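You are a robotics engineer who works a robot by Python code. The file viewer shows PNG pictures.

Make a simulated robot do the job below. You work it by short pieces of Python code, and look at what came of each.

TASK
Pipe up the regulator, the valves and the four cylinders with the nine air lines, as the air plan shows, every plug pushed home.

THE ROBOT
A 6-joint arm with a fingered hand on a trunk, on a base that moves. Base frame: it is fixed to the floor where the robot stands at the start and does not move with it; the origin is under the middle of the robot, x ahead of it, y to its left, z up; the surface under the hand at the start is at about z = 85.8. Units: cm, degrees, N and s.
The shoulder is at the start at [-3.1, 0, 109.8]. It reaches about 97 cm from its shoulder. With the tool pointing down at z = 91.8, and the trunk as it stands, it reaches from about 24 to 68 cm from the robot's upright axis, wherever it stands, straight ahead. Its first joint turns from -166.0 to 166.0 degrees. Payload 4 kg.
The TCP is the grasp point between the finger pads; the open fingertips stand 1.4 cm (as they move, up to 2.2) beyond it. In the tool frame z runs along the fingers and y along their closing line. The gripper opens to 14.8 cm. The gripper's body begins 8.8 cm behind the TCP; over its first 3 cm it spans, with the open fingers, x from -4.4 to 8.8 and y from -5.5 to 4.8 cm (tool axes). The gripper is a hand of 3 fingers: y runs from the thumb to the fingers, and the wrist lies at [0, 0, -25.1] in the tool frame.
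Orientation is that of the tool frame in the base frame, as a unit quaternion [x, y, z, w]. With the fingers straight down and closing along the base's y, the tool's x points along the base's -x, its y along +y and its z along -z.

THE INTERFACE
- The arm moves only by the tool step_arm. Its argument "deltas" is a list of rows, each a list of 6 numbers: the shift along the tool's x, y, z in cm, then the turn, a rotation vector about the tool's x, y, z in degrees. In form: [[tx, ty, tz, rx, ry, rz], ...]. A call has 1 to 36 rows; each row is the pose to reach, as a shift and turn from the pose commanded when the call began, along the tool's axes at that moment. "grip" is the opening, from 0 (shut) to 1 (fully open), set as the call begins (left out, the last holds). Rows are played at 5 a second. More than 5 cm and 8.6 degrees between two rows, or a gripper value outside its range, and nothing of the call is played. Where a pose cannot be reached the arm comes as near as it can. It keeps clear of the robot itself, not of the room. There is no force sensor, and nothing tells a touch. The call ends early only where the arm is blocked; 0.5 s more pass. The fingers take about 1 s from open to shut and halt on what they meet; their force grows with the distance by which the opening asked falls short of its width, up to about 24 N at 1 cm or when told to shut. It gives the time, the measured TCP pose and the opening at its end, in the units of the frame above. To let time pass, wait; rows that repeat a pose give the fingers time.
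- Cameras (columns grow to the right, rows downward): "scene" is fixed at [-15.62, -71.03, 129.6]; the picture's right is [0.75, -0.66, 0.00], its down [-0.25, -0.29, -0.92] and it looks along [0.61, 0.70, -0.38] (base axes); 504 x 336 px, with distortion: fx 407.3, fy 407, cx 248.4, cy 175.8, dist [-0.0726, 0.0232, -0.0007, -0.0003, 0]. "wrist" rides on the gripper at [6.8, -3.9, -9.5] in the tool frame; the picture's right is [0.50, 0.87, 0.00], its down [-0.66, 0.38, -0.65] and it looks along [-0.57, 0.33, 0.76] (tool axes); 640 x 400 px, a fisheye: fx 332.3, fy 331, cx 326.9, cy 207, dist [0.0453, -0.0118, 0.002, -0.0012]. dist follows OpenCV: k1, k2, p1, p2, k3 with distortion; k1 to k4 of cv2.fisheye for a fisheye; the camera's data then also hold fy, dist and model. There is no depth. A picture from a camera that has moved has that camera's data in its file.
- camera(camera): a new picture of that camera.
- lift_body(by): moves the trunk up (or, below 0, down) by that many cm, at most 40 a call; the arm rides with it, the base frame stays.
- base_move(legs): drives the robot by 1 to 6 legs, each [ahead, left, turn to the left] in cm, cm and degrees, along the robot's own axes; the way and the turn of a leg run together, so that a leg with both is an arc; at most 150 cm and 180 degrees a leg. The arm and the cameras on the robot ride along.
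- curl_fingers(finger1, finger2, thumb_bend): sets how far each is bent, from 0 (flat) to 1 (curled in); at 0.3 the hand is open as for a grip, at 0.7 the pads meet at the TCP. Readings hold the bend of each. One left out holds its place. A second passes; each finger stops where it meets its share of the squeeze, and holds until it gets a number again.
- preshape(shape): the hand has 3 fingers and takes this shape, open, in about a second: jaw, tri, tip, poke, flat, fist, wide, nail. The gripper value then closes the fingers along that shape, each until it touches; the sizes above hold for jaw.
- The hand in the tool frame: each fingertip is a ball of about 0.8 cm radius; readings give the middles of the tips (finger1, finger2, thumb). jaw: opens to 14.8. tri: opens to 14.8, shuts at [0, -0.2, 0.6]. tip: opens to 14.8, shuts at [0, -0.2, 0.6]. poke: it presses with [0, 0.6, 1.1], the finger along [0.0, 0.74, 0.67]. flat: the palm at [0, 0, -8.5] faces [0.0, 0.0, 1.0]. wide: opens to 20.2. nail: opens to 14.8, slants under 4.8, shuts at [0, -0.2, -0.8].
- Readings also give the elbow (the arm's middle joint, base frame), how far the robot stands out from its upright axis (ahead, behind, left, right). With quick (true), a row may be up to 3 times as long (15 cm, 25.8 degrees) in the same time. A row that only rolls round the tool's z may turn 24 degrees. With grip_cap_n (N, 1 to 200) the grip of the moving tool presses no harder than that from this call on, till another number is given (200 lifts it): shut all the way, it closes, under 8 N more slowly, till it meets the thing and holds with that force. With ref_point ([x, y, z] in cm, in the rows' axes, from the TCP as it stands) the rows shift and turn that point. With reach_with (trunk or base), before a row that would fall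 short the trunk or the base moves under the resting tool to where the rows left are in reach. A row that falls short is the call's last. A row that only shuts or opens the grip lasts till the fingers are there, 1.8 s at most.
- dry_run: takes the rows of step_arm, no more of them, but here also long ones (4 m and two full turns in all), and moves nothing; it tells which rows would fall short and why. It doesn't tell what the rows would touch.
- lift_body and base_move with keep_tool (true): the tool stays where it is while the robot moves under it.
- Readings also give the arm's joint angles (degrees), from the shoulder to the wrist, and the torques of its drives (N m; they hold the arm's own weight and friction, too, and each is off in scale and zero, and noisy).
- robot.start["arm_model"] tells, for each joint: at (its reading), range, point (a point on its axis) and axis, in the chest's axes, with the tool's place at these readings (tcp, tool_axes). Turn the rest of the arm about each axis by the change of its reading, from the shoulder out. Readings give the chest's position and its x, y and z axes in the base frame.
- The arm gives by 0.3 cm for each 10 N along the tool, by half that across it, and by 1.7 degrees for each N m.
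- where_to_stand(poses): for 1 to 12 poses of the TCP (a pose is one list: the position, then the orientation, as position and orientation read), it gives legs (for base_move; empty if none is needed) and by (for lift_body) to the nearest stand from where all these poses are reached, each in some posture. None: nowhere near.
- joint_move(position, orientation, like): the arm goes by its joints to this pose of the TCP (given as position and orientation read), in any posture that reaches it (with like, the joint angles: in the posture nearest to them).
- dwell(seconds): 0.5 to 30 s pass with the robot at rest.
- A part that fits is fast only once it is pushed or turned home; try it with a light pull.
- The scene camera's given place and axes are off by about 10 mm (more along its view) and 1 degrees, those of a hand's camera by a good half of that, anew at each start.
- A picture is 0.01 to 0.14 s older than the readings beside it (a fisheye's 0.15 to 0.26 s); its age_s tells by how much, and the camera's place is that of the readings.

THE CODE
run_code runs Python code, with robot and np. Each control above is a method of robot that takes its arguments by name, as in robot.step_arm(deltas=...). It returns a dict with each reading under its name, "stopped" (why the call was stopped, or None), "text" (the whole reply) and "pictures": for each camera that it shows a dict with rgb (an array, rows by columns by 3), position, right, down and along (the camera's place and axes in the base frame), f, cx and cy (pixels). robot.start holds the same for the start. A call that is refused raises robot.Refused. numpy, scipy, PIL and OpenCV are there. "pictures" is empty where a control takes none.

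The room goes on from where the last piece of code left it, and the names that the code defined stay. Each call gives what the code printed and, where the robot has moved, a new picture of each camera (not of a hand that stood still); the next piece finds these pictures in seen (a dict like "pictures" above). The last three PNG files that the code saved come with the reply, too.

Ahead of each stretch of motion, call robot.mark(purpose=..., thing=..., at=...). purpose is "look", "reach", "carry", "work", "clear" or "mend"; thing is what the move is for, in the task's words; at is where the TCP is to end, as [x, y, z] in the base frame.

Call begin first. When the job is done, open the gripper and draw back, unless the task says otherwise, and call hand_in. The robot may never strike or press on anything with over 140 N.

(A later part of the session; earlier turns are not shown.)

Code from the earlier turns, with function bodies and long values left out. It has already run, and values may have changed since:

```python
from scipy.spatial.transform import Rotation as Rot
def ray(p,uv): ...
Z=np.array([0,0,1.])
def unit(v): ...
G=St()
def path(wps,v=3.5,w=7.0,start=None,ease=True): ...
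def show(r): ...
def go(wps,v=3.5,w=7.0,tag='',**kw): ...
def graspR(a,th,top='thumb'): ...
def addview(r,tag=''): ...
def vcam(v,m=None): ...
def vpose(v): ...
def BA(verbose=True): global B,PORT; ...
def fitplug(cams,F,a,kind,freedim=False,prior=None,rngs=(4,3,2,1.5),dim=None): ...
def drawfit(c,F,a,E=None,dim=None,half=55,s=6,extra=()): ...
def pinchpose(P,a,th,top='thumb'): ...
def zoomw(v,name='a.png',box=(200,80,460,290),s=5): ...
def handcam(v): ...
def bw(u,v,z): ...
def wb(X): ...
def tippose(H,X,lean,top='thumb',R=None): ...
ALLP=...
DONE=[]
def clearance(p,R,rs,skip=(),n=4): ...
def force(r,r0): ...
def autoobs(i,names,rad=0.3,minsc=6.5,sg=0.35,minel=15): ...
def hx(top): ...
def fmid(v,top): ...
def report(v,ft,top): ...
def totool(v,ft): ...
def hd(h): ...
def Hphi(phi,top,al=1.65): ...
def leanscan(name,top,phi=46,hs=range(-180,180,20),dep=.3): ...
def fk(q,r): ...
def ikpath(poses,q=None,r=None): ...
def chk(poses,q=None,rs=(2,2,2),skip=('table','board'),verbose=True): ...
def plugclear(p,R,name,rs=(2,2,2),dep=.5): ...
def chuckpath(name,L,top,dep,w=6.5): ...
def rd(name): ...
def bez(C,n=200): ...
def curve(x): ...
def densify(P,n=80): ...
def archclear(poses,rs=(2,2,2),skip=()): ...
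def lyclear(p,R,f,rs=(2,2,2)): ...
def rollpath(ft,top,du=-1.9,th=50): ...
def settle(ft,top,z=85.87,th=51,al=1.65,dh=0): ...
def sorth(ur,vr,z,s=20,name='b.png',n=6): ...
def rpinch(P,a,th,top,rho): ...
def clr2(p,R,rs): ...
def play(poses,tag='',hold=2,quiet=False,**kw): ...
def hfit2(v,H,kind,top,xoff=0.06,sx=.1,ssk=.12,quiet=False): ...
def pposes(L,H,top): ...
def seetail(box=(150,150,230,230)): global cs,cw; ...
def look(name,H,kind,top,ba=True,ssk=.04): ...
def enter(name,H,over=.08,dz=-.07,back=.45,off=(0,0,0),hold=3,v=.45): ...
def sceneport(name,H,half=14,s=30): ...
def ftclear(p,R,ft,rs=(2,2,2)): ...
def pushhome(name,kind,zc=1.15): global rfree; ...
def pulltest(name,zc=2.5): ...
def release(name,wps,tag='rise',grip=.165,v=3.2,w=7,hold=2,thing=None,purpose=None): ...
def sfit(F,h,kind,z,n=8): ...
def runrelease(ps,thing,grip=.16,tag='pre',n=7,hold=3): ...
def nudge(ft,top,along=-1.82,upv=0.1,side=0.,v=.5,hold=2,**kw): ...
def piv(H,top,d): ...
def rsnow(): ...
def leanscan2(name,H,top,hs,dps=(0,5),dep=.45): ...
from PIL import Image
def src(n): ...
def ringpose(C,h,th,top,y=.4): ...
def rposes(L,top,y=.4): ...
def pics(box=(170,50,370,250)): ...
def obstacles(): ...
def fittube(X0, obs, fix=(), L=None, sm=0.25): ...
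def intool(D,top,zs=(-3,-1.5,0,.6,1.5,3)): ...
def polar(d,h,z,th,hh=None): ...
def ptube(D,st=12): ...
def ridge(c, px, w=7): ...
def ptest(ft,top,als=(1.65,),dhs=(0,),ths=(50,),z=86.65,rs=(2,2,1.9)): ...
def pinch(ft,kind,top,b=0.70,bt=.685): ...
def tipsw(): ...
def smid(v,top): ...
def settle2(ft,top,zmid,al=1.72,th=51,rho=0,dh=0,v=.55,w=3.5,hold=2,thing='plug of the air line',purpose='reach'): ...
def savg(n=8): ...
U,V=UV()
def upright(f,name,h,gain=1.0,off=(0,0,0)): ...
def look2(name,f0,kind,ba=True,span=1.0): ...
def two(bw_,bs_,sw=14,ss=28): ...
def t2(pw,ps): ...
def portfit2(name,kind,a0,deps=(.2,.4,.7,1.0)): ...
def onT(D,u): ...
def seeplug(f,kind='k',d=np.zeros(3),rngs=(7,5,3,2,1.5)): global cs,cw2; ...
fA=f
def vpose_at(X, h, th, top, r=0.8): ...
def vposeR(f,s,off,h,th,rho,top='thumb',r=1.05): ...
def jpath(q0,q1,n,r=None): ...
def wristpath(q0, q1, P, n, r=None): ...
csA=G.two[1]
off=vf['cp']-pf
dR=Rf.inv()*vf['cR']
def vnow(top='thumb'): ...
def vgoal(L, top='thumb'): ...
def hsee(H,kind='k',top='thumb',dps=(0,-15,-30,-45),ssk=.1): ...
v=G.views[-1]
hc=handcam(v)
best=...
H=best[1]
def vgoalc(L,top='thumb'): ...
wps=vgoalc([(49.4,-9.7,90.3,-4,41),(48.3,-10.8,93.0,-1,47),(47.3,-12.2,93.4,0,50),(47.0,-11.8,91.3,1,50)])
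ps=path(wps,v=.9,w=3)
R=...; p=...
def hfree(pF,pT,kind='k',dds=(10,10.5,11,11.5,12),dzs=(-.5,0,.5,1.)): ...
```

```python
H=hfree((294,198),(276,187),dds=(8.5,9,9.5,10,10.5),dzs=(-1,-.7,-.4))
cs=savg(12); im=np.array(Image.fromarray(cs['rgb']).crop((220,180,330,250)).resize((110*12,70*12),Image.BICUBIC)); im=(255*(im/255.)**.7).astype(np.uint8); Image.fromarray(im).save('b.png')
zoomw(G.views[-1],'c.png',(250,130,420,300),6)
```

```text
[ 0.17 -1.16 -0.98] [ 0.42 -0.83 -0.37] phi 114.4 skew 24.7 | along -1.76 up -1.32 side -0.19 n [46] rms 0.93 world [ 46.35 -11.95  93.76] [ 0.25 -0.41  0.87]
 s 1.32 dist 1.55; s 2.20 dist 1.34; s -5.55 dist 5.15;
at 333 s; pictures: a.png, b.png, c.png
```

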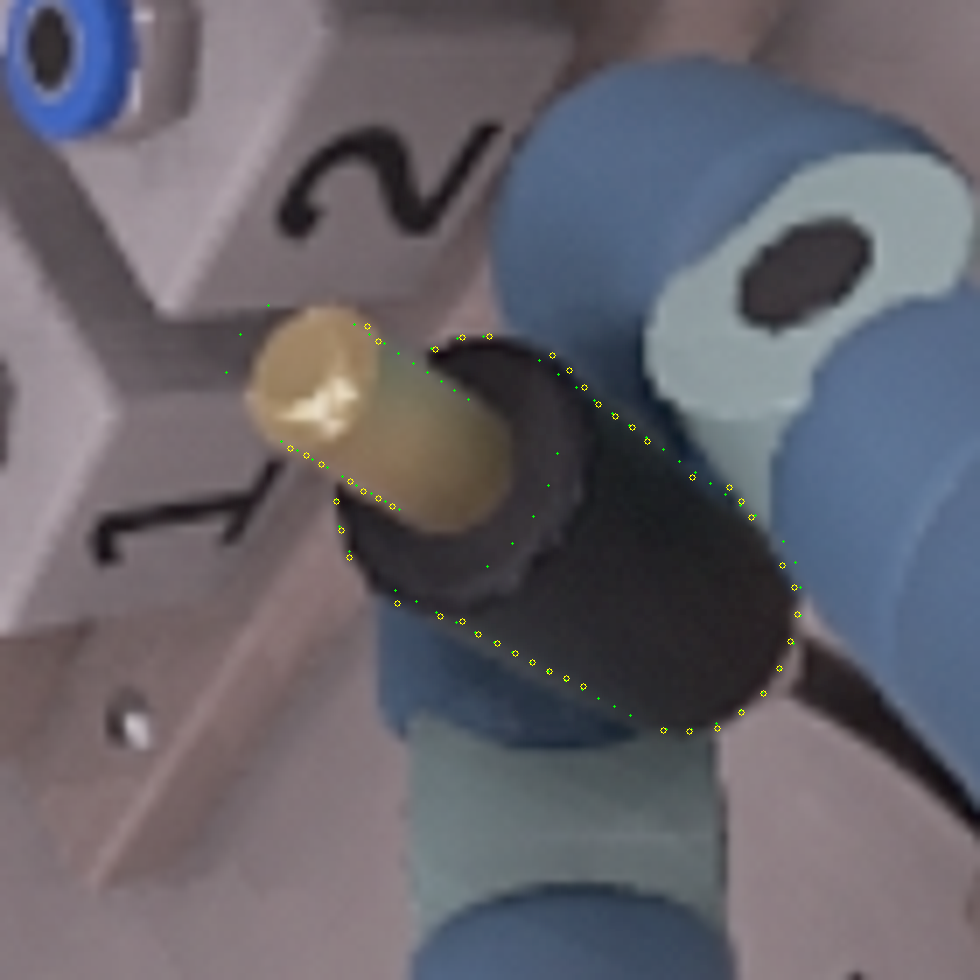

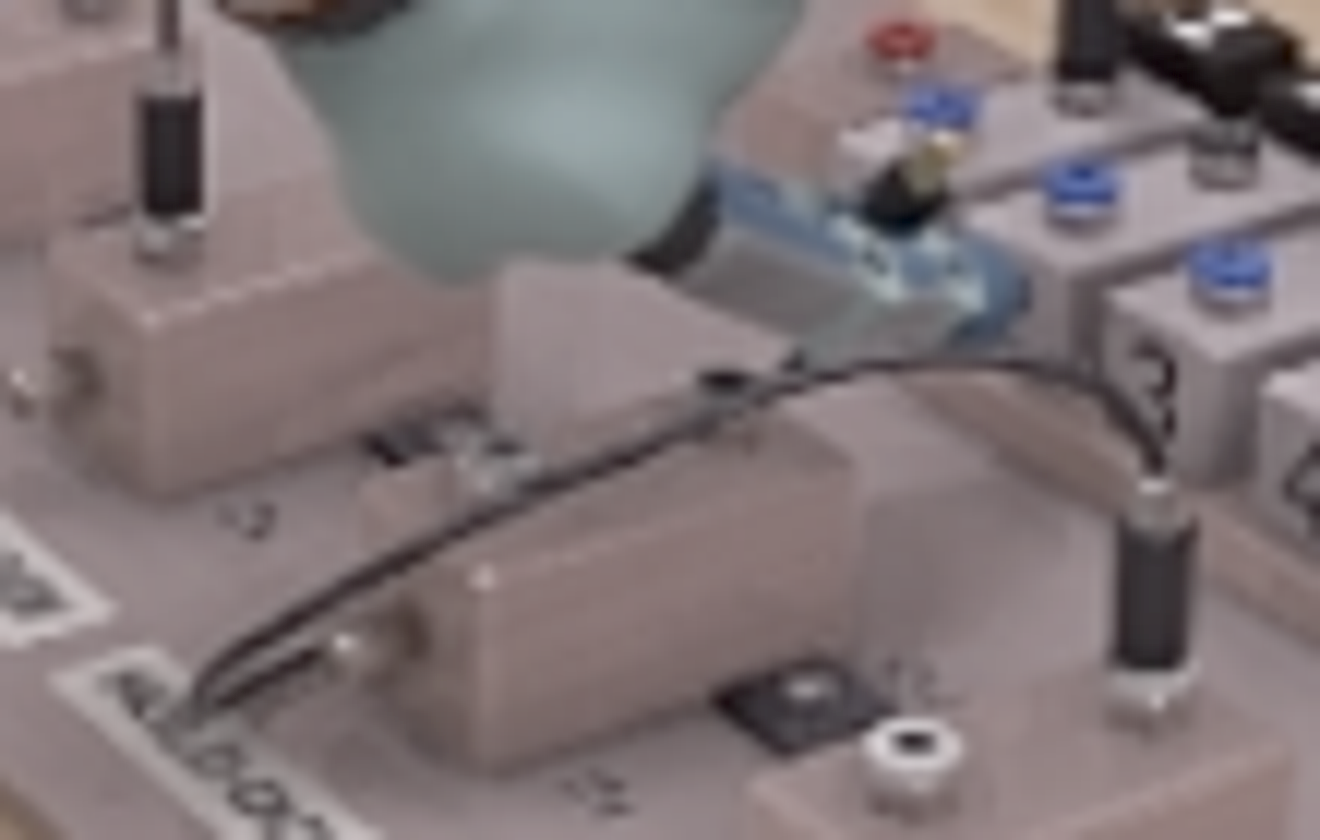

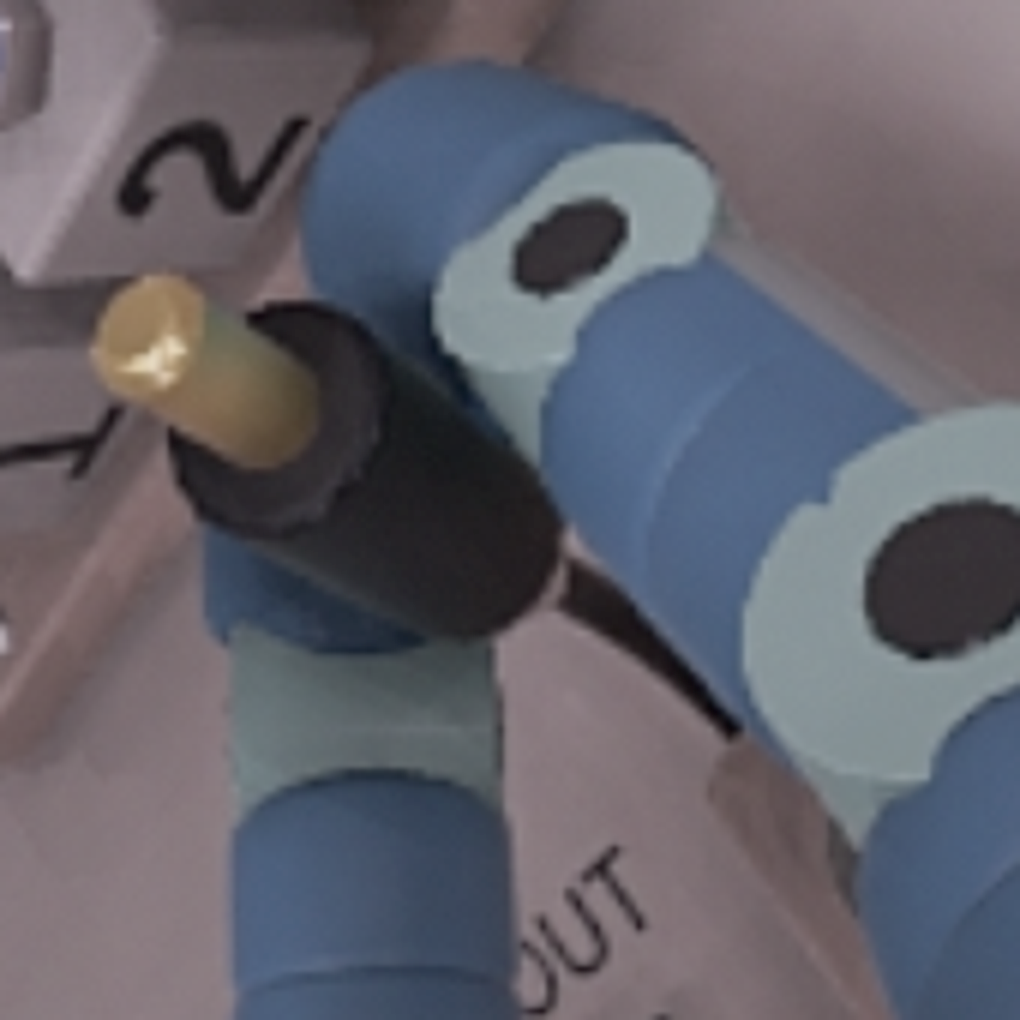

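```python
for h in (-30,-45,-60,-75,-90,-105):
    print('heading',h)
    for v_ in np.arange(-20,-30.1,-1.5):
        row=''
        for u in np.arange(46,60.1,1):
            p,R=pinchpose(bw(u,v_,86.62),hd(h),50,'thumb'); c=clearance(p,R,(2,2,1.9),skip=('board','table'),n=1)[0][0]
            row+=' %4.1f'%c if c>0 else '    .'
        print('%6.1f'%v_,row)
print('u     ',' '.join('%4d'%u for u in np.arange(46,60.1,1)))
Hn=Hphi(40,'thumb',1.75)
for L in (-90,-100,-110,-120,-130):
    p,R=tippose(Hn,PORT['v3k']-Z*.45,hd(L),'thumb'); print(L,clearance(p,R,(1.4,1.4,1.9),skip=('c_v3k',),n=3))
```

```text
heading -30
 -20.0     .    .    .    .    .    .    .    .    .    .    .    .    .    .    .
 -21.5     .    .    .    .    .    .    .    .    .    .    .    .    .    .    .
 -23.0     .    .    .    .    .    .    .    .    .    .    .    .    .    .    .
 -24.5     .    .    .    .    .    .    .    .    .    .    .    .    .    .    .
 -26.0     .    .    .    .    .    .    .    .    .    .    .    .    .    .    .
 -27.5     .    .    .    .    .    .    .    .    .    .  0.5  0.5  0.5  0.5  0.5
 -29.0     .    .    .    .    .    .    .    .  0.1  0.5  1.1  1.8  1.8  1.8  1.8
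heading -45
 -20.0     .    .    .    .    .    .    .    .    .    .    .    .    .    .    .
 -21.5     .    .    .    .    .    .    .    .    .    .    .    .    .    .    .
 -23.0     .    .    .    .    .    .    .    .    .    .    .    .    .    .    .
 -24.5     .    .    .    .    .    .    .    .    .    .    .    .    .    .    .
 -26.0     .    .    .    .    .    .    .    .    .    .    .    .    .    .    .
 -27.5     .    .    .    .    .    .    .    .    .  0.3  0.3  0.3  0.3  0.3  0.3
 -29.0     .    .    .    .    .    .    .    .    .  0.4  1.3  1.6  1.6  1.6  1.6
heading -60
 -20.0     .    .    .    .    .    .    .    .    .    .    .    .    .    .    .
 -21.5     .    .    .    .    .    .    .    .    .    .    .    .    .    .    .
 -23.0     .    .    .    .    .    .    .    .    .    .    .    .    .    .    .
 -24.5     .    .    .    .    .    .    .    .    .    .    .    .    .    .    .
 -26.0     .    .    .    .    .    .    .    .    .    .    .    .    .    .    .
 -27.5     .    .    .    .    .    .  0.3  0.5  0.5  0.5  0.5  0.5  0.5  0.2  0.1
 -29.0     .    .    .    .    .    .    .  0.7  1.5  1.5  1.5  1.6  1.5  1.4  0.9
heading -75
 -20.0     .    .    .    .    .    .    .    .    .    .    .    .    .    .    .
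 -21.5     .    .    .    .    .    .    .    .    .    .    .    .    .    .    .
 -23.0     .    .    .    .    .    .    .    .    .    .    .    .    .    .    .
 -24.5     .    .    .    .    .    .    .    .    .    .    .    .    .    .    .
 -26.0     .    .    .    .    .    .    .    .    .    .    .    .    .    .    .
 -27.5     .    .    .    .    .  0.6  0.5  0.4  0.5  0.6  0.4  0.2  0.2  0.2  0.2
 -29.0     .    .    .    .    .  0.6  1.3  1.3  1.4  1.4  1.3  1.0  0.8  0.8  0.8
heading -90
 -20.0     .    .    .    .    .    .    .    .    .    .    .    .    .    .    .
 -21.5     .    .    .    .    .    .    .    .    .    .    .    .    .    .    .
 -23.0     .    .    .    .    .    .    .    .    .    .    .    .    .    .    .
 -24.5     .    .    .    .    .    .    .    .    .    .    .    .    .    .    .
 -26.0     .    .    .    .  0.2  0.2  0.2  0.2  0.2    .    .    .    .    .  0.2
 -27.5     .    .    .    .  0.6  0.6  0.8  0.7  0.6  0.5  0.3  0.3  0.3  0.4  0.6
 -29.0     .    .    .    .  0.6  1.6  1.8  1.7  1.6  1.1  1.0  1.0  1.0  1.1  1.3
heading -105
 -20.0     .    .    .    .    .    .    .    .    .    .    .    .    .    .    .
 -21.5     .    .    .    .    .    .    .    .    .    .    .    .    .    .    .
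 -23.0     .    .    .    .    .    .    .    .    .    .    .    .    .    .    .
 -24.5     .    .    .    .    .    .    .    .    .    .    .    .    .    .    .
 -26.0     .    .    .  0.4  0.7  0.4  0.4    .    .    .    .    .    .    .    .
 -27.5     .    .    .  0.9  1.2  1.2  0.7  0.4  0.4  0.5  0.6  0.4  0.4  0.3  0.2
 -29.0     .    .    .  0.9  1.6  1.8  1.5  1.3  1.3  1.4  1.4  1.3  1.0  0.8  0.8
u        46   47   48   49   50   51   52   53   54   55   56   57   58   59   60
-90 [(-0.02, 'th.1', 'c_v4k'), (1.01, 'th.1', 'sol4'), (1.05, 'th.1', 'V4')]
-100 [(-0.01, 'th.1', 'c_v4k'), (1.05, 'th.1', 'V4'), (1.26, 'th.2', 'V3')]
-110 [(0.25, 'th.2', 'c_v4k'), (0.74, 'th.1', 'c_v4b'), (1.05, 'th.1', 'V4')]
-120 [(0.22, 'th.1', 'c_v4b'), (0.66, 'th.2', 'c_v4k'), (1.05, 'th.1', 'V4')]
-130 [(-0.0, 'th.1', 'c_v4b'), (1.05, 'th.1', 'V4'), (1.16, 'th.2', 'V3')]
at 333 s; pictures: none, as the robot has not moved
```

```python
wps=vgoalc([(49.6,-11.2,93.2,0,51),(54.6,-10.6,93.6,-1,52),(56.3,-10.5,92.0,-2,52)])
ps=path(wps,v=1.1,w=3)
for p,R in ps: print(np.round(wb(p-off),2),clearance(p-off,R,(.6,1.1,8.6),n=1,skip=('board',)),archclear([(p-off,R)],(1,1.7,8.6))[0][:2])
Q=ikpath(ps); print(np.round(Q[:,3:7])); print(clearance(ps[-1][0]-off,ps[-1][1],(2.2,2.2,8.6),n=3))
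```

```text
[ 46.78 -11.68  92.55] [(1.54, 'f2.1', 'HD')] (6.8, 'f2.0')
[ 47.59 -11.45  93.15] [(2.5, 'f1.1', 'HD')] (6.9, 'f2.0')
[ 48.51 -11.25  93.59] [(3.22, 'f1.1', 'c_HDout')] (7.0, 'th.2')
[ 49.52 -11.08  93.75] [(2.85, 'f1.2', 'c_v3b')] (6.7, 'th.2')
[ 50.54 -10.94  93.86] [(2.21, 'f1.2', 'c_v3b')] (6.5, 'th.2')
[ 51.57 -10.82  93.95] [(1.78, 'f2.2', 'c_v2b')] (6.4, 'th.2')
[ 52.6 -10.7  94. ] [(1.5, 'f2.2', 'c_v2b')] (5.7, 'f2.2')
[ 53.63 -10.6   94.03] [(1.43, 'f2.2', 'c_v2b')] (4.8, 'f2.2')
[ 54.55 -10.52  93.62] [(0.99, 'f1.1', 'c_v3b')] (4.2, 'f2.1')
[ 55.2  -10.48  92.82] [(0.18, 'f1.1', 'c_v3b')] (3.9, 'f2.1')
[ 55.46 -10.47  92.43] [(-0.21, 'f1.1', 'c_v3b')] (3.9, 'f2.1')
[[ 139.  -31.  -40. -166.]
 [ 138.  -30.  -38. -165.]
 [ 136.  -29.  -37. -165.]
 [ 135.  -28.  -36. -165.]
 [ 133.  -27.  -35. -164.]
 [ 132.  -27.  -35. -164.]
 [ 130.  -26.  -34. -164.]
 [ 128.  -25.  -33. -164.]
 [ 127.  -24.  -32. -165.]
 [ 126.  -22.  -33. -166.]
 [ 125.  -21.  -33. -166.]]
[(-0.44, 'f1.2', 'c_v3b'), (-0.38, 'f2.2', 'c_v2b'), (0.18, 'f2.2', 'c_v2k')]
at 333 s; pictures: none, as the robot has not moved
```

```python
wps=vgoalc([(49.6,-11.2,93.2,0,51),(54.6,-10.6,93.7,-1,50),(56.5,-10.5,92.3,-2,48)])
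ps=path(wps,v=1.1,w=3); print(clearance(ps[-1][0]-off,ps[-1][1],(1.9,1.9,8.6),n=3),clearance(ps[-1][0]-off,ps[-1][1],(.6,1.1,8.6),n=2))
robot.mark(purpose='mend',thing='set the black plug down on the valve tops',at=ps[-1][0].tolist())
r=play(ps,tag='over',hold=2); tipsw(); pics()
cs=savg(10); im=np.array(Image.fromarray(cs['rgb']).crop((230,165,350,245)).resize((120*11,80*11),Image.BICUBIC)); im=(255*(im/255.)**.7).astype(np.uint8); Image.fromarray(im).save('s.png')
```

```text
[(0.11, 'f1.2', 'c_v3b'), (0.17, 'f2.2', 'c_v2b'), (0.24, 'f2.2', 'c_v2k')] [(0.26, 'f1.1', 'c_v3b'), (0.3, 'f2.1', 'c_v2b')]
t 336.1 pos [53.17, -19.57, 92.72] err [ 0.06  0.01 -0.1 ] rot err [-0.08 -0.03 -0.12] gap 6.89 stopped None
  tips [[0.31, -0.34, 0.88], [-1.0, -0.15, 1.01], [0.01, -8.6, 0.45]] bend [0.71, 0.67, 0.3] 
  q [23.0, 24.3, 0.0, 122.9, -25.7, -25.4, -161.4] tau [1.44, -17.27, -0.29, -4.49, 0.05, -0.85, 0.03]
tips [[56.54, -10.84, 92.43], [56.55, -9.52, 92.21], [61.75, -10.73, 98.86]]
at 336 s; pictures: scene, wrist, w.png, s.png
```

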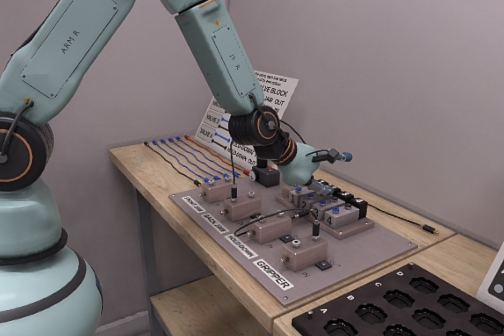

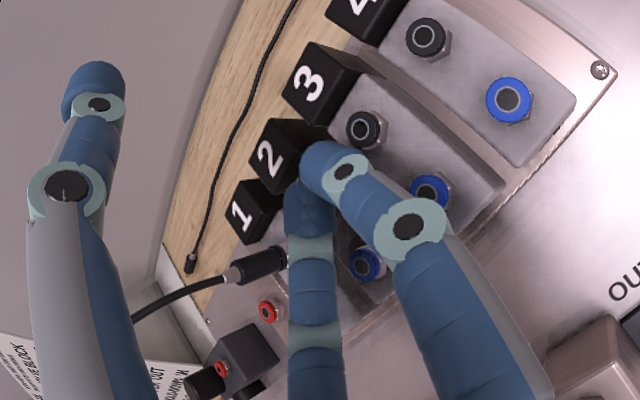

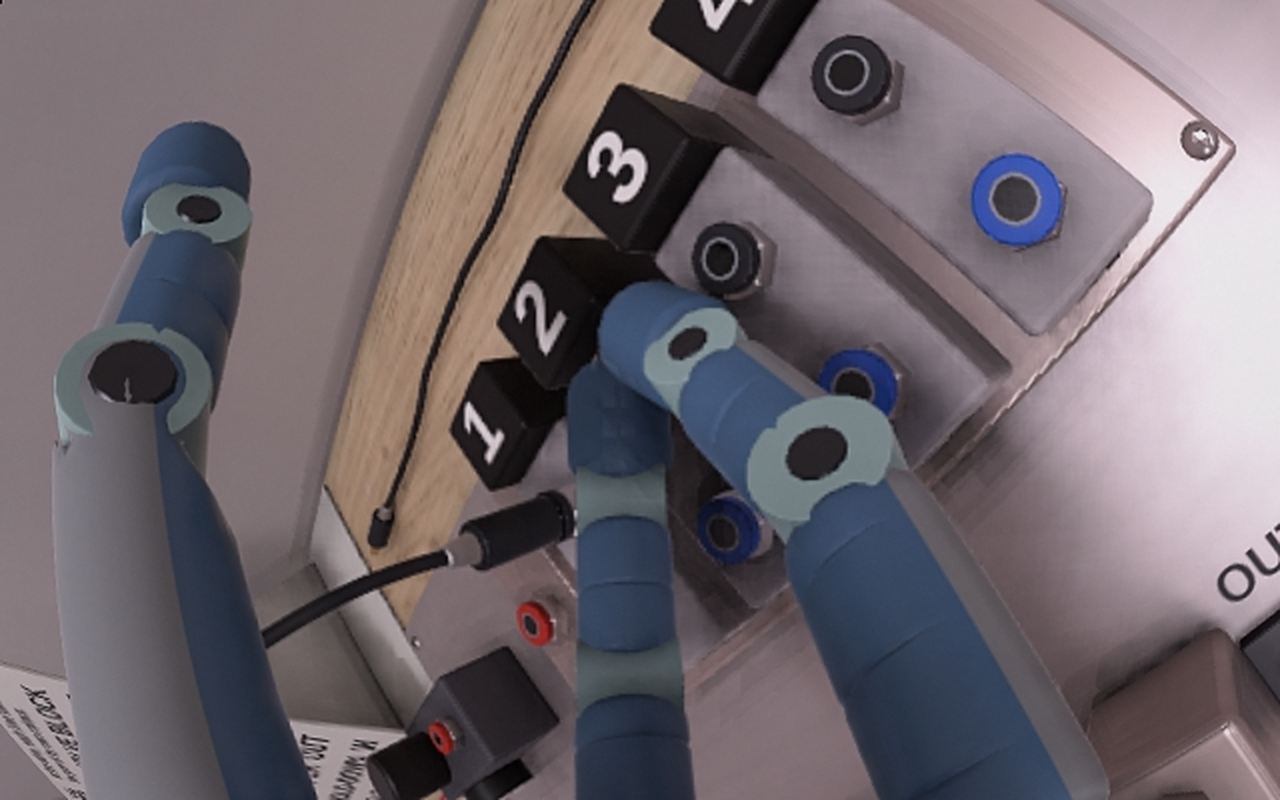

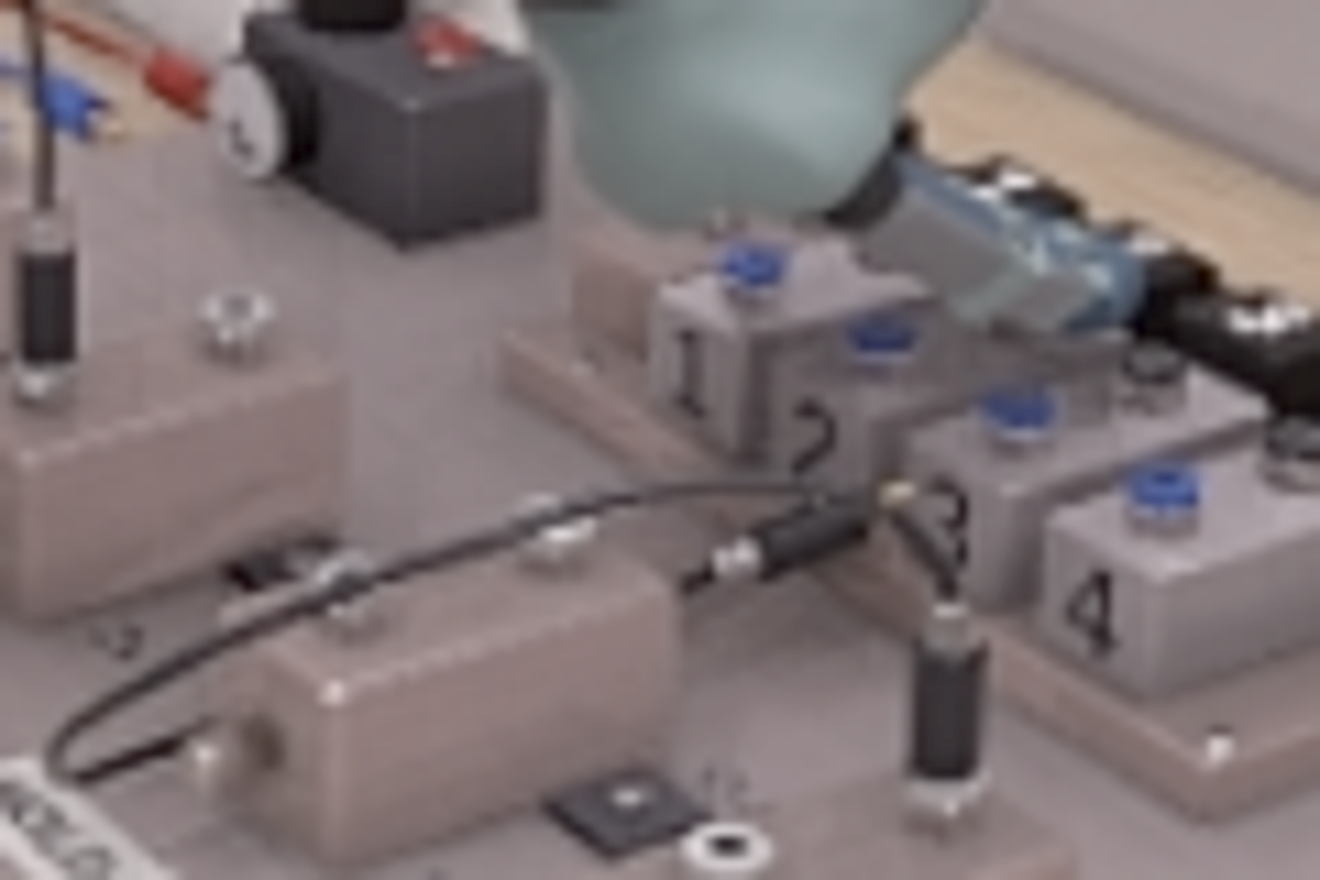

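```python
f=fitplug([cs],fA['F'],fA['a'],'k',prior=lambda F,a:np.repeat([(F[2]-87.88)/.05,(F@U-50.9)/.3],3),rngs=(3,2,1.5)); print(wb(f['F']),wb(f['a']),f['n'],f['rms'],'cone',wb(f['F']-f['a']*3.22))
f0=fitplug([csA],fA['F'],fA['a'],'k',prior=lambda F,a:np.repeat([(F[2]-87.88)/.05,(F@U-50.9)/.3],3),rngs=(3,2,1.5)); print(wb(f0['F']),wb(f0['a']),f0['n'],f0['rms'],'cone',wb(f0['F']-f0['a']*3.22))
def crop(c,b,s): 
    im=np.array(Image.fromarray(c['rgb']).crop(b).resize(((b[2]-b[0])*s,(b[3]-b[1])*s),Image.BICUBIC)); return (255*(im/255.)**.7).astype(np.uint8)
Image.fromarray(np.vstack([crop(csA,(283,202,323,226),18),crop(cs,(283,202,323,226),18)])).save('a.png')
pF,RF,mm=vposeR(fA,3.35,.62,15,31,0,r=.95); ph=pF+Z*2.3+bw(.2,0,0)
w1=vgoalc([(52.3,-10.0,92.7,6,40)])[0]
ps=path([w1,(ph+off,RF*dR)],v=1.6,w=5)
for p,R in ps: print(np.round(wb(p-off),2),clearance(p-off,R,(1.75,1.75,8.6),n=1,skip=('board',)),archclear([(p-off,R)],(1.75,1.75,8.6))[0][:2])
print(np.round(ikpath(ps)[:,3:7]))
```

```text
[ 51.25 -10.01  87.89] [1.   0.09 0.01] [37] 0.5146276621079187 cone [ 48.04 -10.31  87.87]
[51.01 -9.98 87.88] [1.   0.04 0.03] [26] 0.2684898281258033 cone [ 47.8  -10.12  87.8 ]
[ 54.87 -10.42  93.  ] [(0.32, 'f1.2', 'c_v3b')] (4.1, 'f2.1')
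[ 53.33 -10.29  93.22] [(0.43, 'f2.2', 'c_v2b')] (5.2, 'f2.2')
[ 51.79 -10.12  93.27] [(0.88, 'f1.2', 'c_v3b')] (4.8, 'th.2')
[50.33 -9.9  92.88] [(1.67, 'f1.2', 'V3')] (3.8, 'th.2')
[49.23 -9.7  91.81] [(1.88, 'f1.2', 'V3')] (3.0, 'th.2')
[48.39 -9.51 90.52] [(1.9, 'f1.1', 'HD')] (2.6, 'th.2')
[48.06 -9.42 89.9 ] [(1.4, 'f1.1', 'HD')] (2.5, 'th.2')
[[ 123.  -31.  -24. -158.]
 [ 124.  -43.  -22. -150.]
 [ 125.  -57.  -21. -139.]
 [ 125.  -71.  -20. -129.]
 [ 125.  -80.  -20. -123.]
 [ 124.  -86.  -20. -120.]
 [ 124.  -88.  -20. -119.]]
at 336 s; pictures: a.png
```

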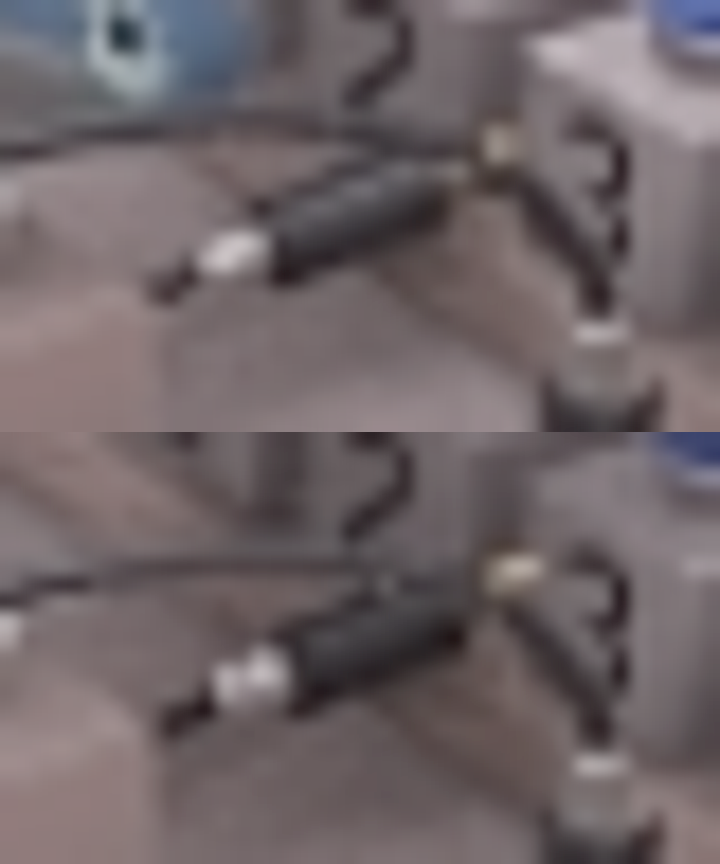

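```python
robot.mark(purpose='mend',thing='black plug that slipped back into the aisle',at=ps[-1][0].tolist())
r=robot.curl_fingers(finger1=.65,finger2=.65); G.r=r
r=play(ps,tag='hover',hold=2); 
i=len(G.views)-1; t=autoobs(i,[k for k in ALLP if k not in DONE],.25,minel=12); BA(False); tipsw(); cw2=vcam(G.views[-1]); pics()
best=None
for dv in (0,-.4,-.8):
  for h in (-12,-25):
    f=fitplug([cw2,cs],fA['F']+bw(0,dv,0),unit(hd(h)+Z*.16),'k',rngs=(6,4,3,2,1.5)); sc=sum(f['n'])/(.5+f['rms'])
    if best is None or sc>best[0]: best=(sc,f)
fB=best[1]; print(wb(fB['F']),wb(fB['a']),fB['n'],fB['rms'],'cone',wb(fB['F']-fB['a']*3.22))
Image.fromarray(np.hstack([drawfit(cs,fB['F'],fB['a'],fB['E'][1],None,20,18),drawfit(cw2,fB['F'],fB['a'],fB['E'][0],None,60,6)])).save('a.png')
```

```text
t 339.3 pos [45.75, -17.25, 89.85] err [-0.01  0.03 -0.08] rot err [ 0.03  0.15 -0.2 ] gap 8.07 stopped None
  tips [[1.42, 0.82, 0.65], [-1.54, 0.87, 0.5], [0.01, -8.6, 0.45]] bend [0.66, 0.65, 0.3] 
  q [27.6, 21.5, 0.0, 123.9, -89.1, -19.8, -117.7] tau [1.26, -16.73, 0.09, -4.89, 0.05, -0.3, 0.09]
tips [[48.08, -10.82, 88.89], [47.21, -7.99, 89.0], [55.45, -7.43, 93.89]]
[ 51.32 -10.19  87.89] [ 0.96 -0.2   0.18] [54, 33] 1.2538719652020511 cone [48.22 -9.54 87.3 ]
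at 339 s; pictures: scene, wrist, w.png, s.png, a.png
```

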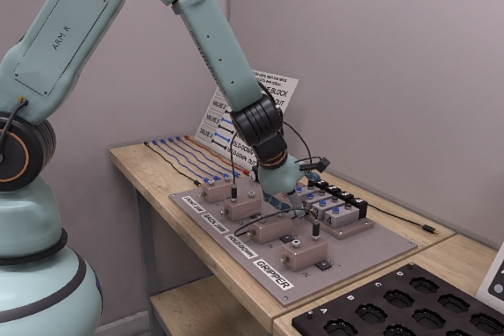

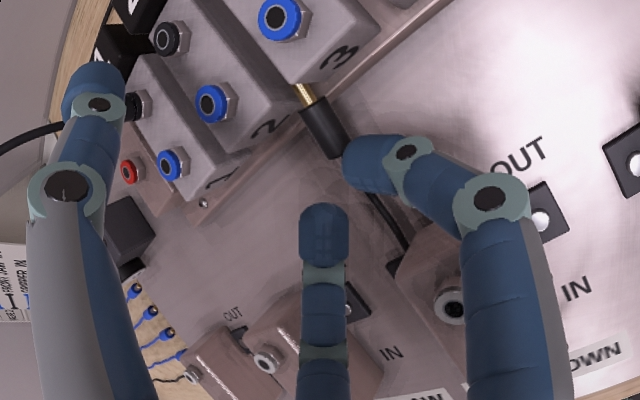

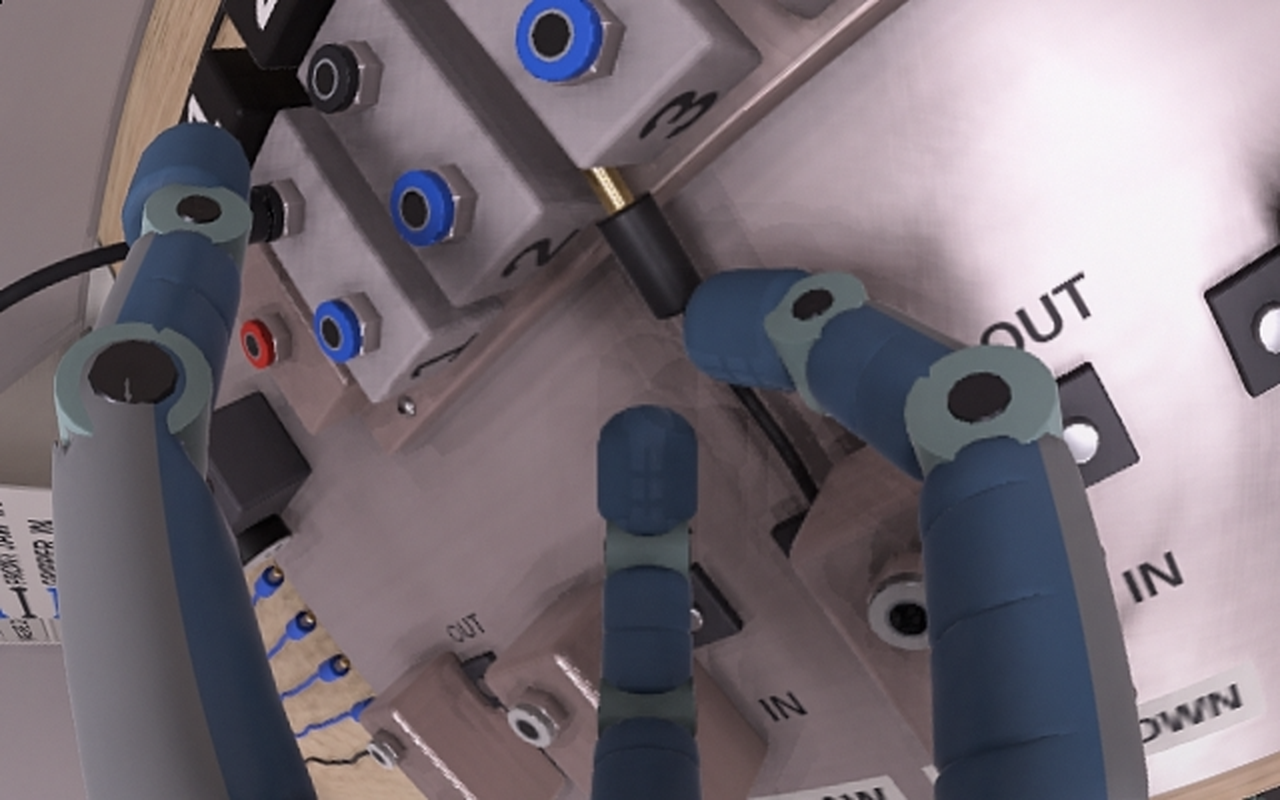

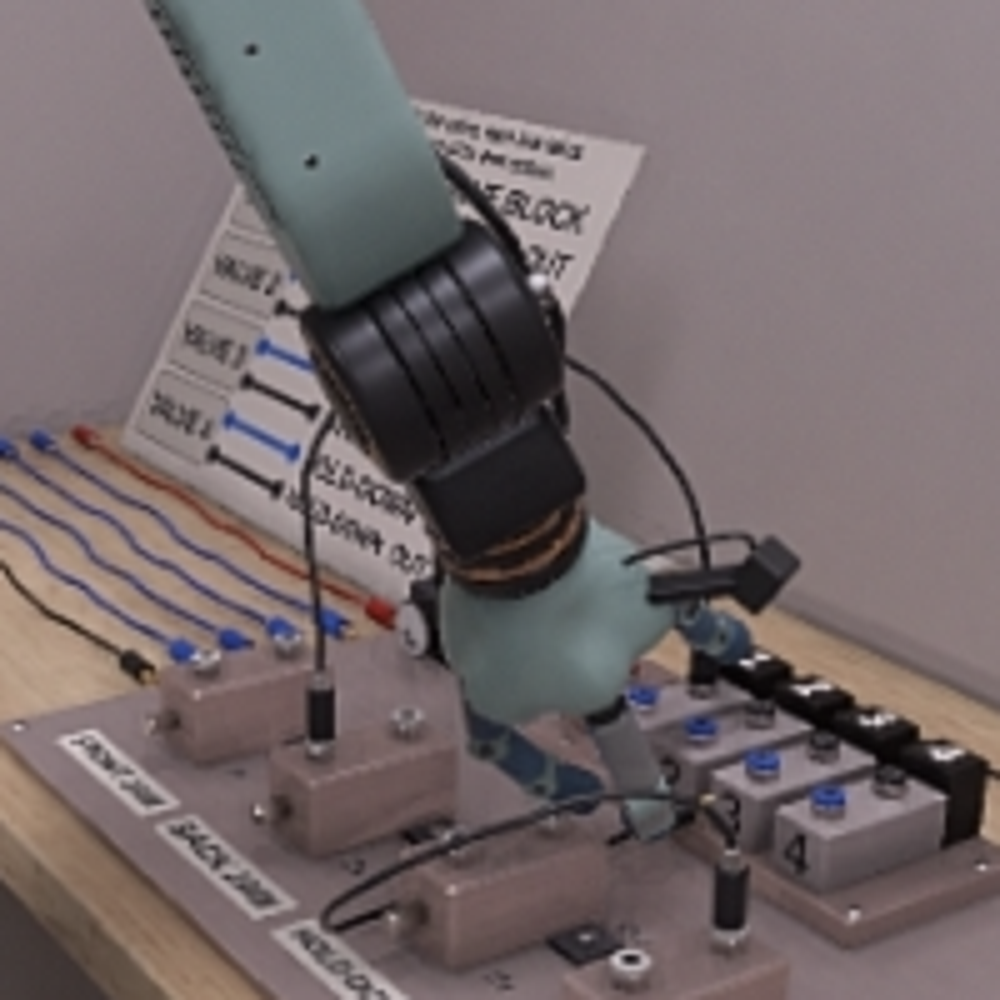

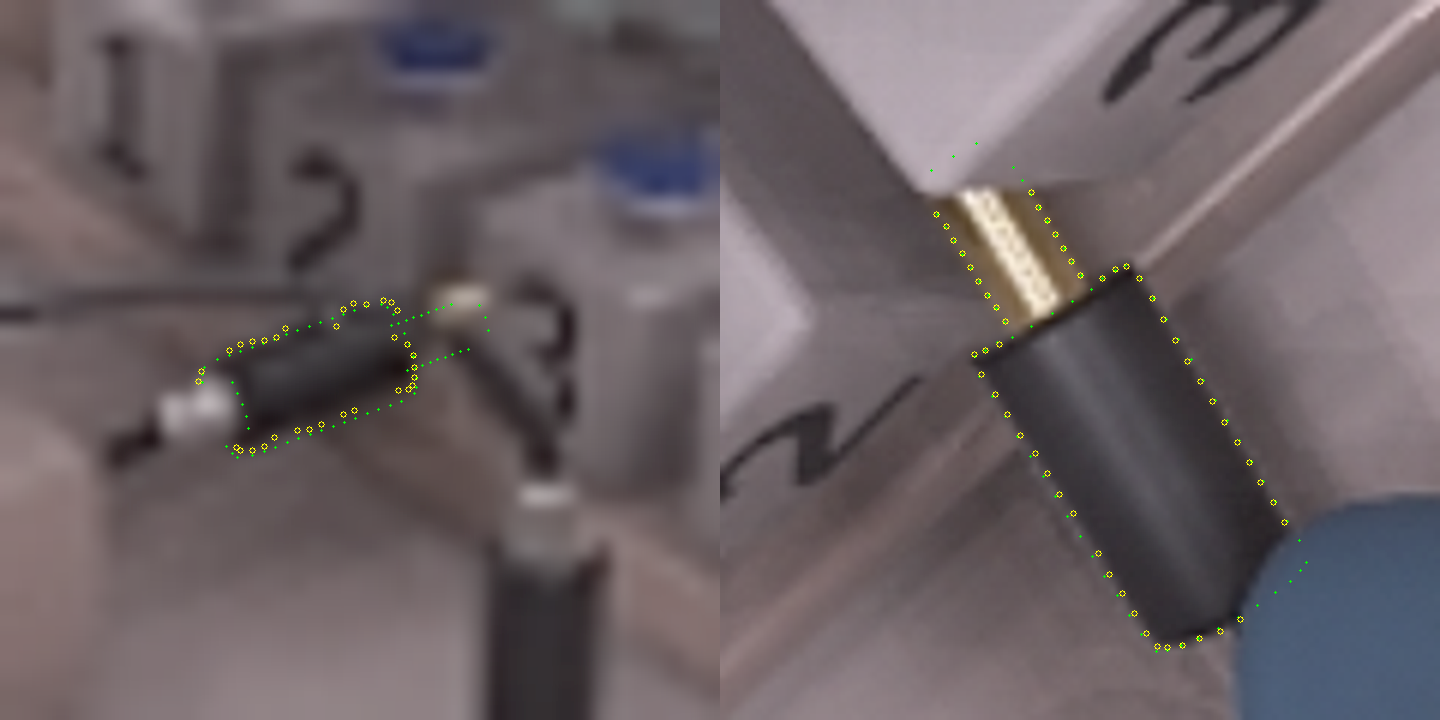

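```python
fw=fitplug([cw2],fB['F'],fB['a'],'k',rngs=(4,3,2,1.5)); print(wb(fw['F']),wb(fw['a']),fw['n'],fw['rms'],'cone',wb(fw['F']-fw['a']*3.22))
fm=dict(F=(fw['F']+fB['F'])/2,a=unit(fw['a']+fB['a']))
v=G.views[-1]; pf,Rf=vpose(v); off=v['cp']-pf; dR=Rf.inv()*v['cR']
for h in (11,13,15):
    pF,RF,mm=vposeR(fm,3.6,.3,h,30,0,r=1.05); zt=np.mean([(pF+RF.apply(t))[2] for t in v['tips'][:2]]); pF=pF+Z*(86.55-zt)
    print(h,round(mm),wb(pF),clearance(pF,RF,(1.75,1.75,8.6),n=3,skip=('board',)),clearance(pF,RF,(1.05,1.05,8.6),n=1,skip=('board',)),lyclear(pF,RF,fm,(1.75,1.75,8.6)))
```

```text
[ 51.31 -10.06  87.63] [ 0.91 -0.26  0.31] [54] 0.5975529212539461 cone [48.37 -9.22 86.64]
11 24 [48.12 -9.26 87.47] [(-0.17, 'th.2', 'c_v2k'), (0.03, 'f1.0', 'HD'), (0.54, 'th.2', 'c_v2b')] [(-0.17, 'th.2', 'c_v2k')] (0.18, 'f2.2')
13 26 [48.12 -9.25 87.47] [(-0.08, 'th.2', 'c_v2k'), (0.23, 'f1.0', 'HD'), (0.51, 'th.2', 'c_v2b')] [(-0.08, 'th.2', 'c_v2k')] (0.15, 'f2.2')
15 28 [48.12 -9.24 87.47] [(0.09, 'th.2', 'c_v2k'), (0.4, 'f1.0', 'HD'), (0.5, 'th.2', 'c_v2b')] [(0.09, 'th.2', 'c_v2k')] (0.11, 'f2.2')
at 339 s; pictures: none, as the robot has not moved
```

```python
pF,RF,mm=vposeR(fm,3.6,.3,15,31,0,r=1.05); zt=np.mean([(pF+RF.apply(t))[2] for t in v['tips'][:2]]); pF=pF+Z*(86.52-zt)+bw(0,.08,0)
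pg,Rg=pF+off,RF*dR; r0=G.r
robot.mark(purpose='mend',thing='tube of the black line, just behind its plug',at=pg.tolist())
r=go([(pg+Z*1.0,Rg),(pg,Rg)],v=.75,tag='settle',hold=2); tipsw(); print(force(G.r,r0)); zoomw(G.views[-1],'a.png',(240,60,460,260),5)
i=len(G.views)-1; t=autoobs(i,[k for k in ALLP if k not in DONE],.25,minel=12); BA(False); tipsw()
c3=vcam(G.views[-1])
for cams in ([c3],[cw2,c3]):
    fC=fitplug(cams,fw['F'],fw['a'],'k',rngs=(5,3,2,1.5)); print(wb(fC['F']),wb(fC['a']),fC['n'],'%.2f'%fC['rms'],'cone',wb(fC['F']-fC['a']*3.22))
p,R=vpose(G.views[-1])
for t in ([.97,.4,.72],[-.97,.4,.72]):
    X=p+R.apply(t); d=X-fC['F']; print(wb(X),'s %.2f'%(-(d@fC['a'])),wb(d-fC['a']*(d@fC['a'])))
```

```text
t 341.2 pos [45.75, -17.0, 87.71] err [-0.07  0.1   0.2 ] rot err [ 0.03  0.09 -0.01] gap 8.07 stopped None
  tips [[1.48, 0.82, 0.54], [-1.28, 0.63, 0.58], [0.01, -8.6, 0.45]] bend [0.65, 0.66, 0.3] 
  q [27.2, 24.5, 0.0, 124.3, -78.2, -20.1, -129.1] tau [1.98, -12.89, -0.22, -1.92, -0.14, 0.61, 0.05]
tips [[48.01, -10.72, 86.72], [47.47, -8.0, 86.78], [55.36, -7.21, 91.67]]
[1.96 1.07 6.6 ]
tips [[48.04, -10.62, 86.77], [47.5, -7.91, 86.83], [55.4, -7.12, 91.72]]
[ 51.34 -10.07  87.7 ] [ 0.91 -0.26  0.33] [59] 0.93 cone [48.41 -9.23 86.64]
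[ 51.33 -10.09  87.73] [ 0.91 -0.26  0.33] [54, 60] 1.09 cone [48.41 -9.24 86.66]
[ 48.35 -10.01  86.83] s 3.02 [-0.25 -0.72  0.1 ]
[47.84 -8.14 86.83] s 3.97 [0.11 0.9  0.42]
at 342 s; pictures: scene, wrist, a.png
```

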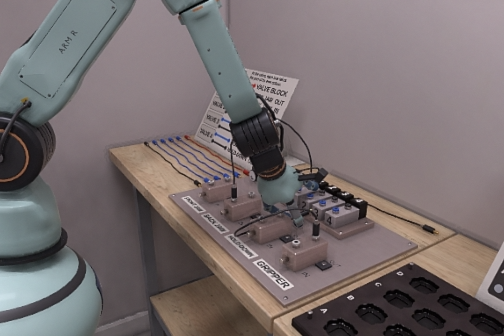

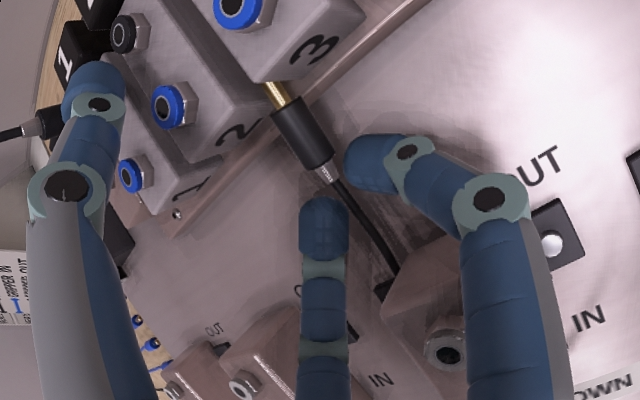

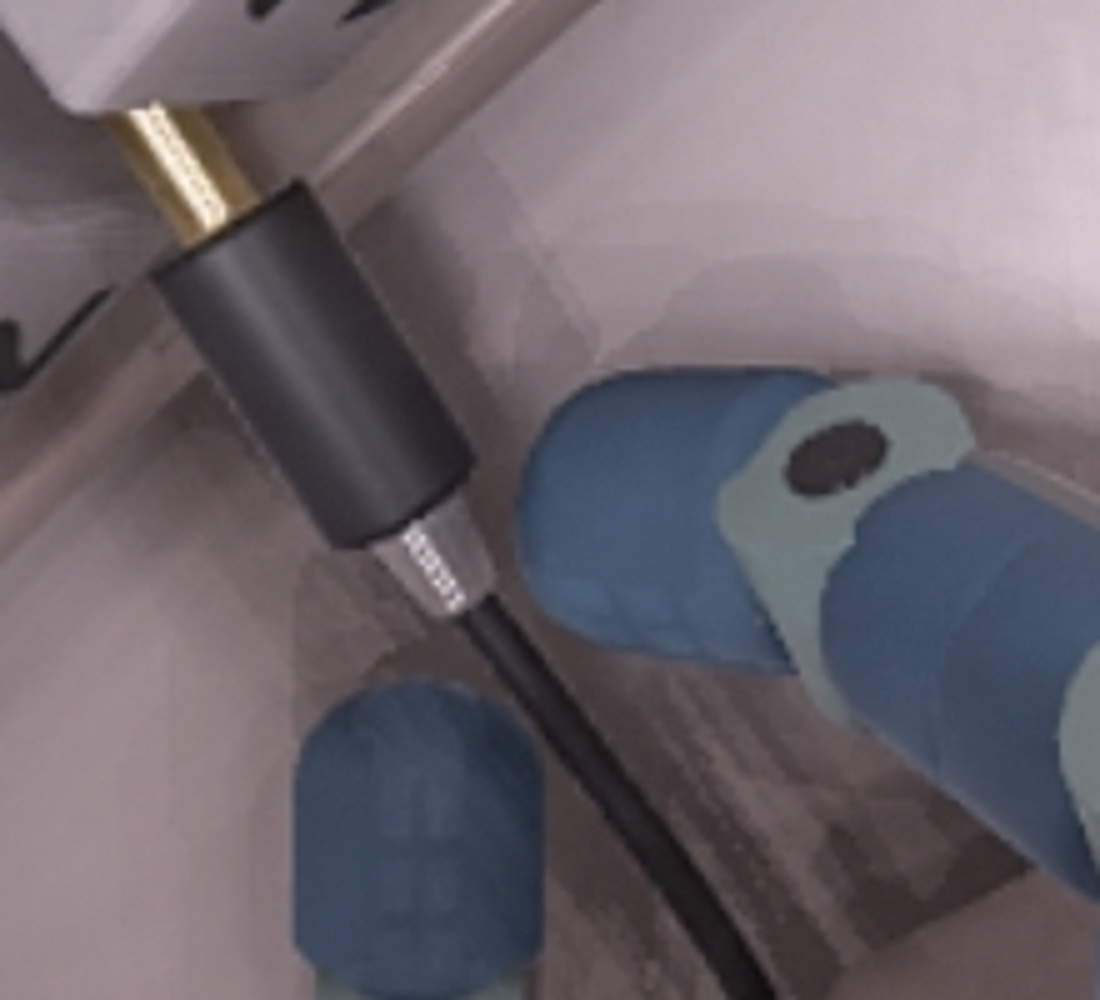

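```python
H0=totool(G.views[-1],fC)
r=robot.curl_fingers(finger1=.70,finger2=.70); G.r=r; show(r); v=addview(r,'pinch'); print('r',rsnow(),'sep',np.linalg.norm(v['tips'][0]-v['tips'][1]))
def hloc(H,kind='k',top='thumb',rots=((0,0),(12,0),(-12,0),(0,12),(0,-12),(0,25),(0,-25)),piv_s=None):
    v=G.views[-1]; hc=handcam(v); best=None; m=fmid(v,top) if piv_s is None else H['F']-H['a']*piv_s; b1=hx(top); b2=unit(np.cross(b1,H['a']))
    for x,y in rots:
        Rp=Rot.from_rotvec(b2*np.radians(x)+b1*np.radians(y)); f=fitplug([hc],m+Rp.apply(H['F']-m),Rp.apply(H['a']),kind,rngs=(7,5,3,2,1.5)); sc=f['n'][0]/(.5+f['rms'])
        if best is None or sc>best[0]: best=(sc,f)
        if f['n'][0]>=50 and f['rms']<.9: break
    H=best[1]; p,R=vpose(v); print('F',H['F'],'a',H['a'],report(v,H,top),'| world',wb(p+R.apply(H['F'])),wb(R.apply(H['a'])))
    for t in v['tips']:
        d=t-H['F']; print(' s %.2f dist %.2f'%(-(d@H['a']),np.linalg.norm(d-H['a']*(d@H['a']))),end=';')
    print(); Image.fromarray(drawfit(hc,H['F'],H['a'],H['E'][0],None,90,5)).save('a.png'); return H
H=hloc(H0)
```

```text
t 342.5 pos [45.77, -17.18, 87.54] err [-0.05 -0.08  0.03] rot err [-0.05  0.16 -0.03] gap 7.46 stopped None
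  tips [[0.56, 0.26, 0.69], [-1.11, 0.38, 0.81], [0.01, -8.6, 0.45]] bend [0.7, 0.68, 0.3] 
  q [27.2, 24.7, 0.0, 124.3, -77.9, -20.0, -129.5] tau [0.22, -15.46, 0.04, -3.33, 0.01, -0.49, -0.07]
r [0.62 1.17 8.6 ] sep 1.6786006076491218
F [ 1.66 -2.75  1.35] a [ 0.6  -0.79  0.09] phi 83.4 skew 37.0 | along -3.65 up 0.24 side -0.26 n [58] rms 1.26 | world [ 51.39 -10.08  87.78] [ 0.86 -0.39  0.33]
 s 3.11 dist 1.01; s 4.20 dist 0.35; s -3.57 dist 5.01;
at 343 s; pictures: scene, wrist, a.png
```

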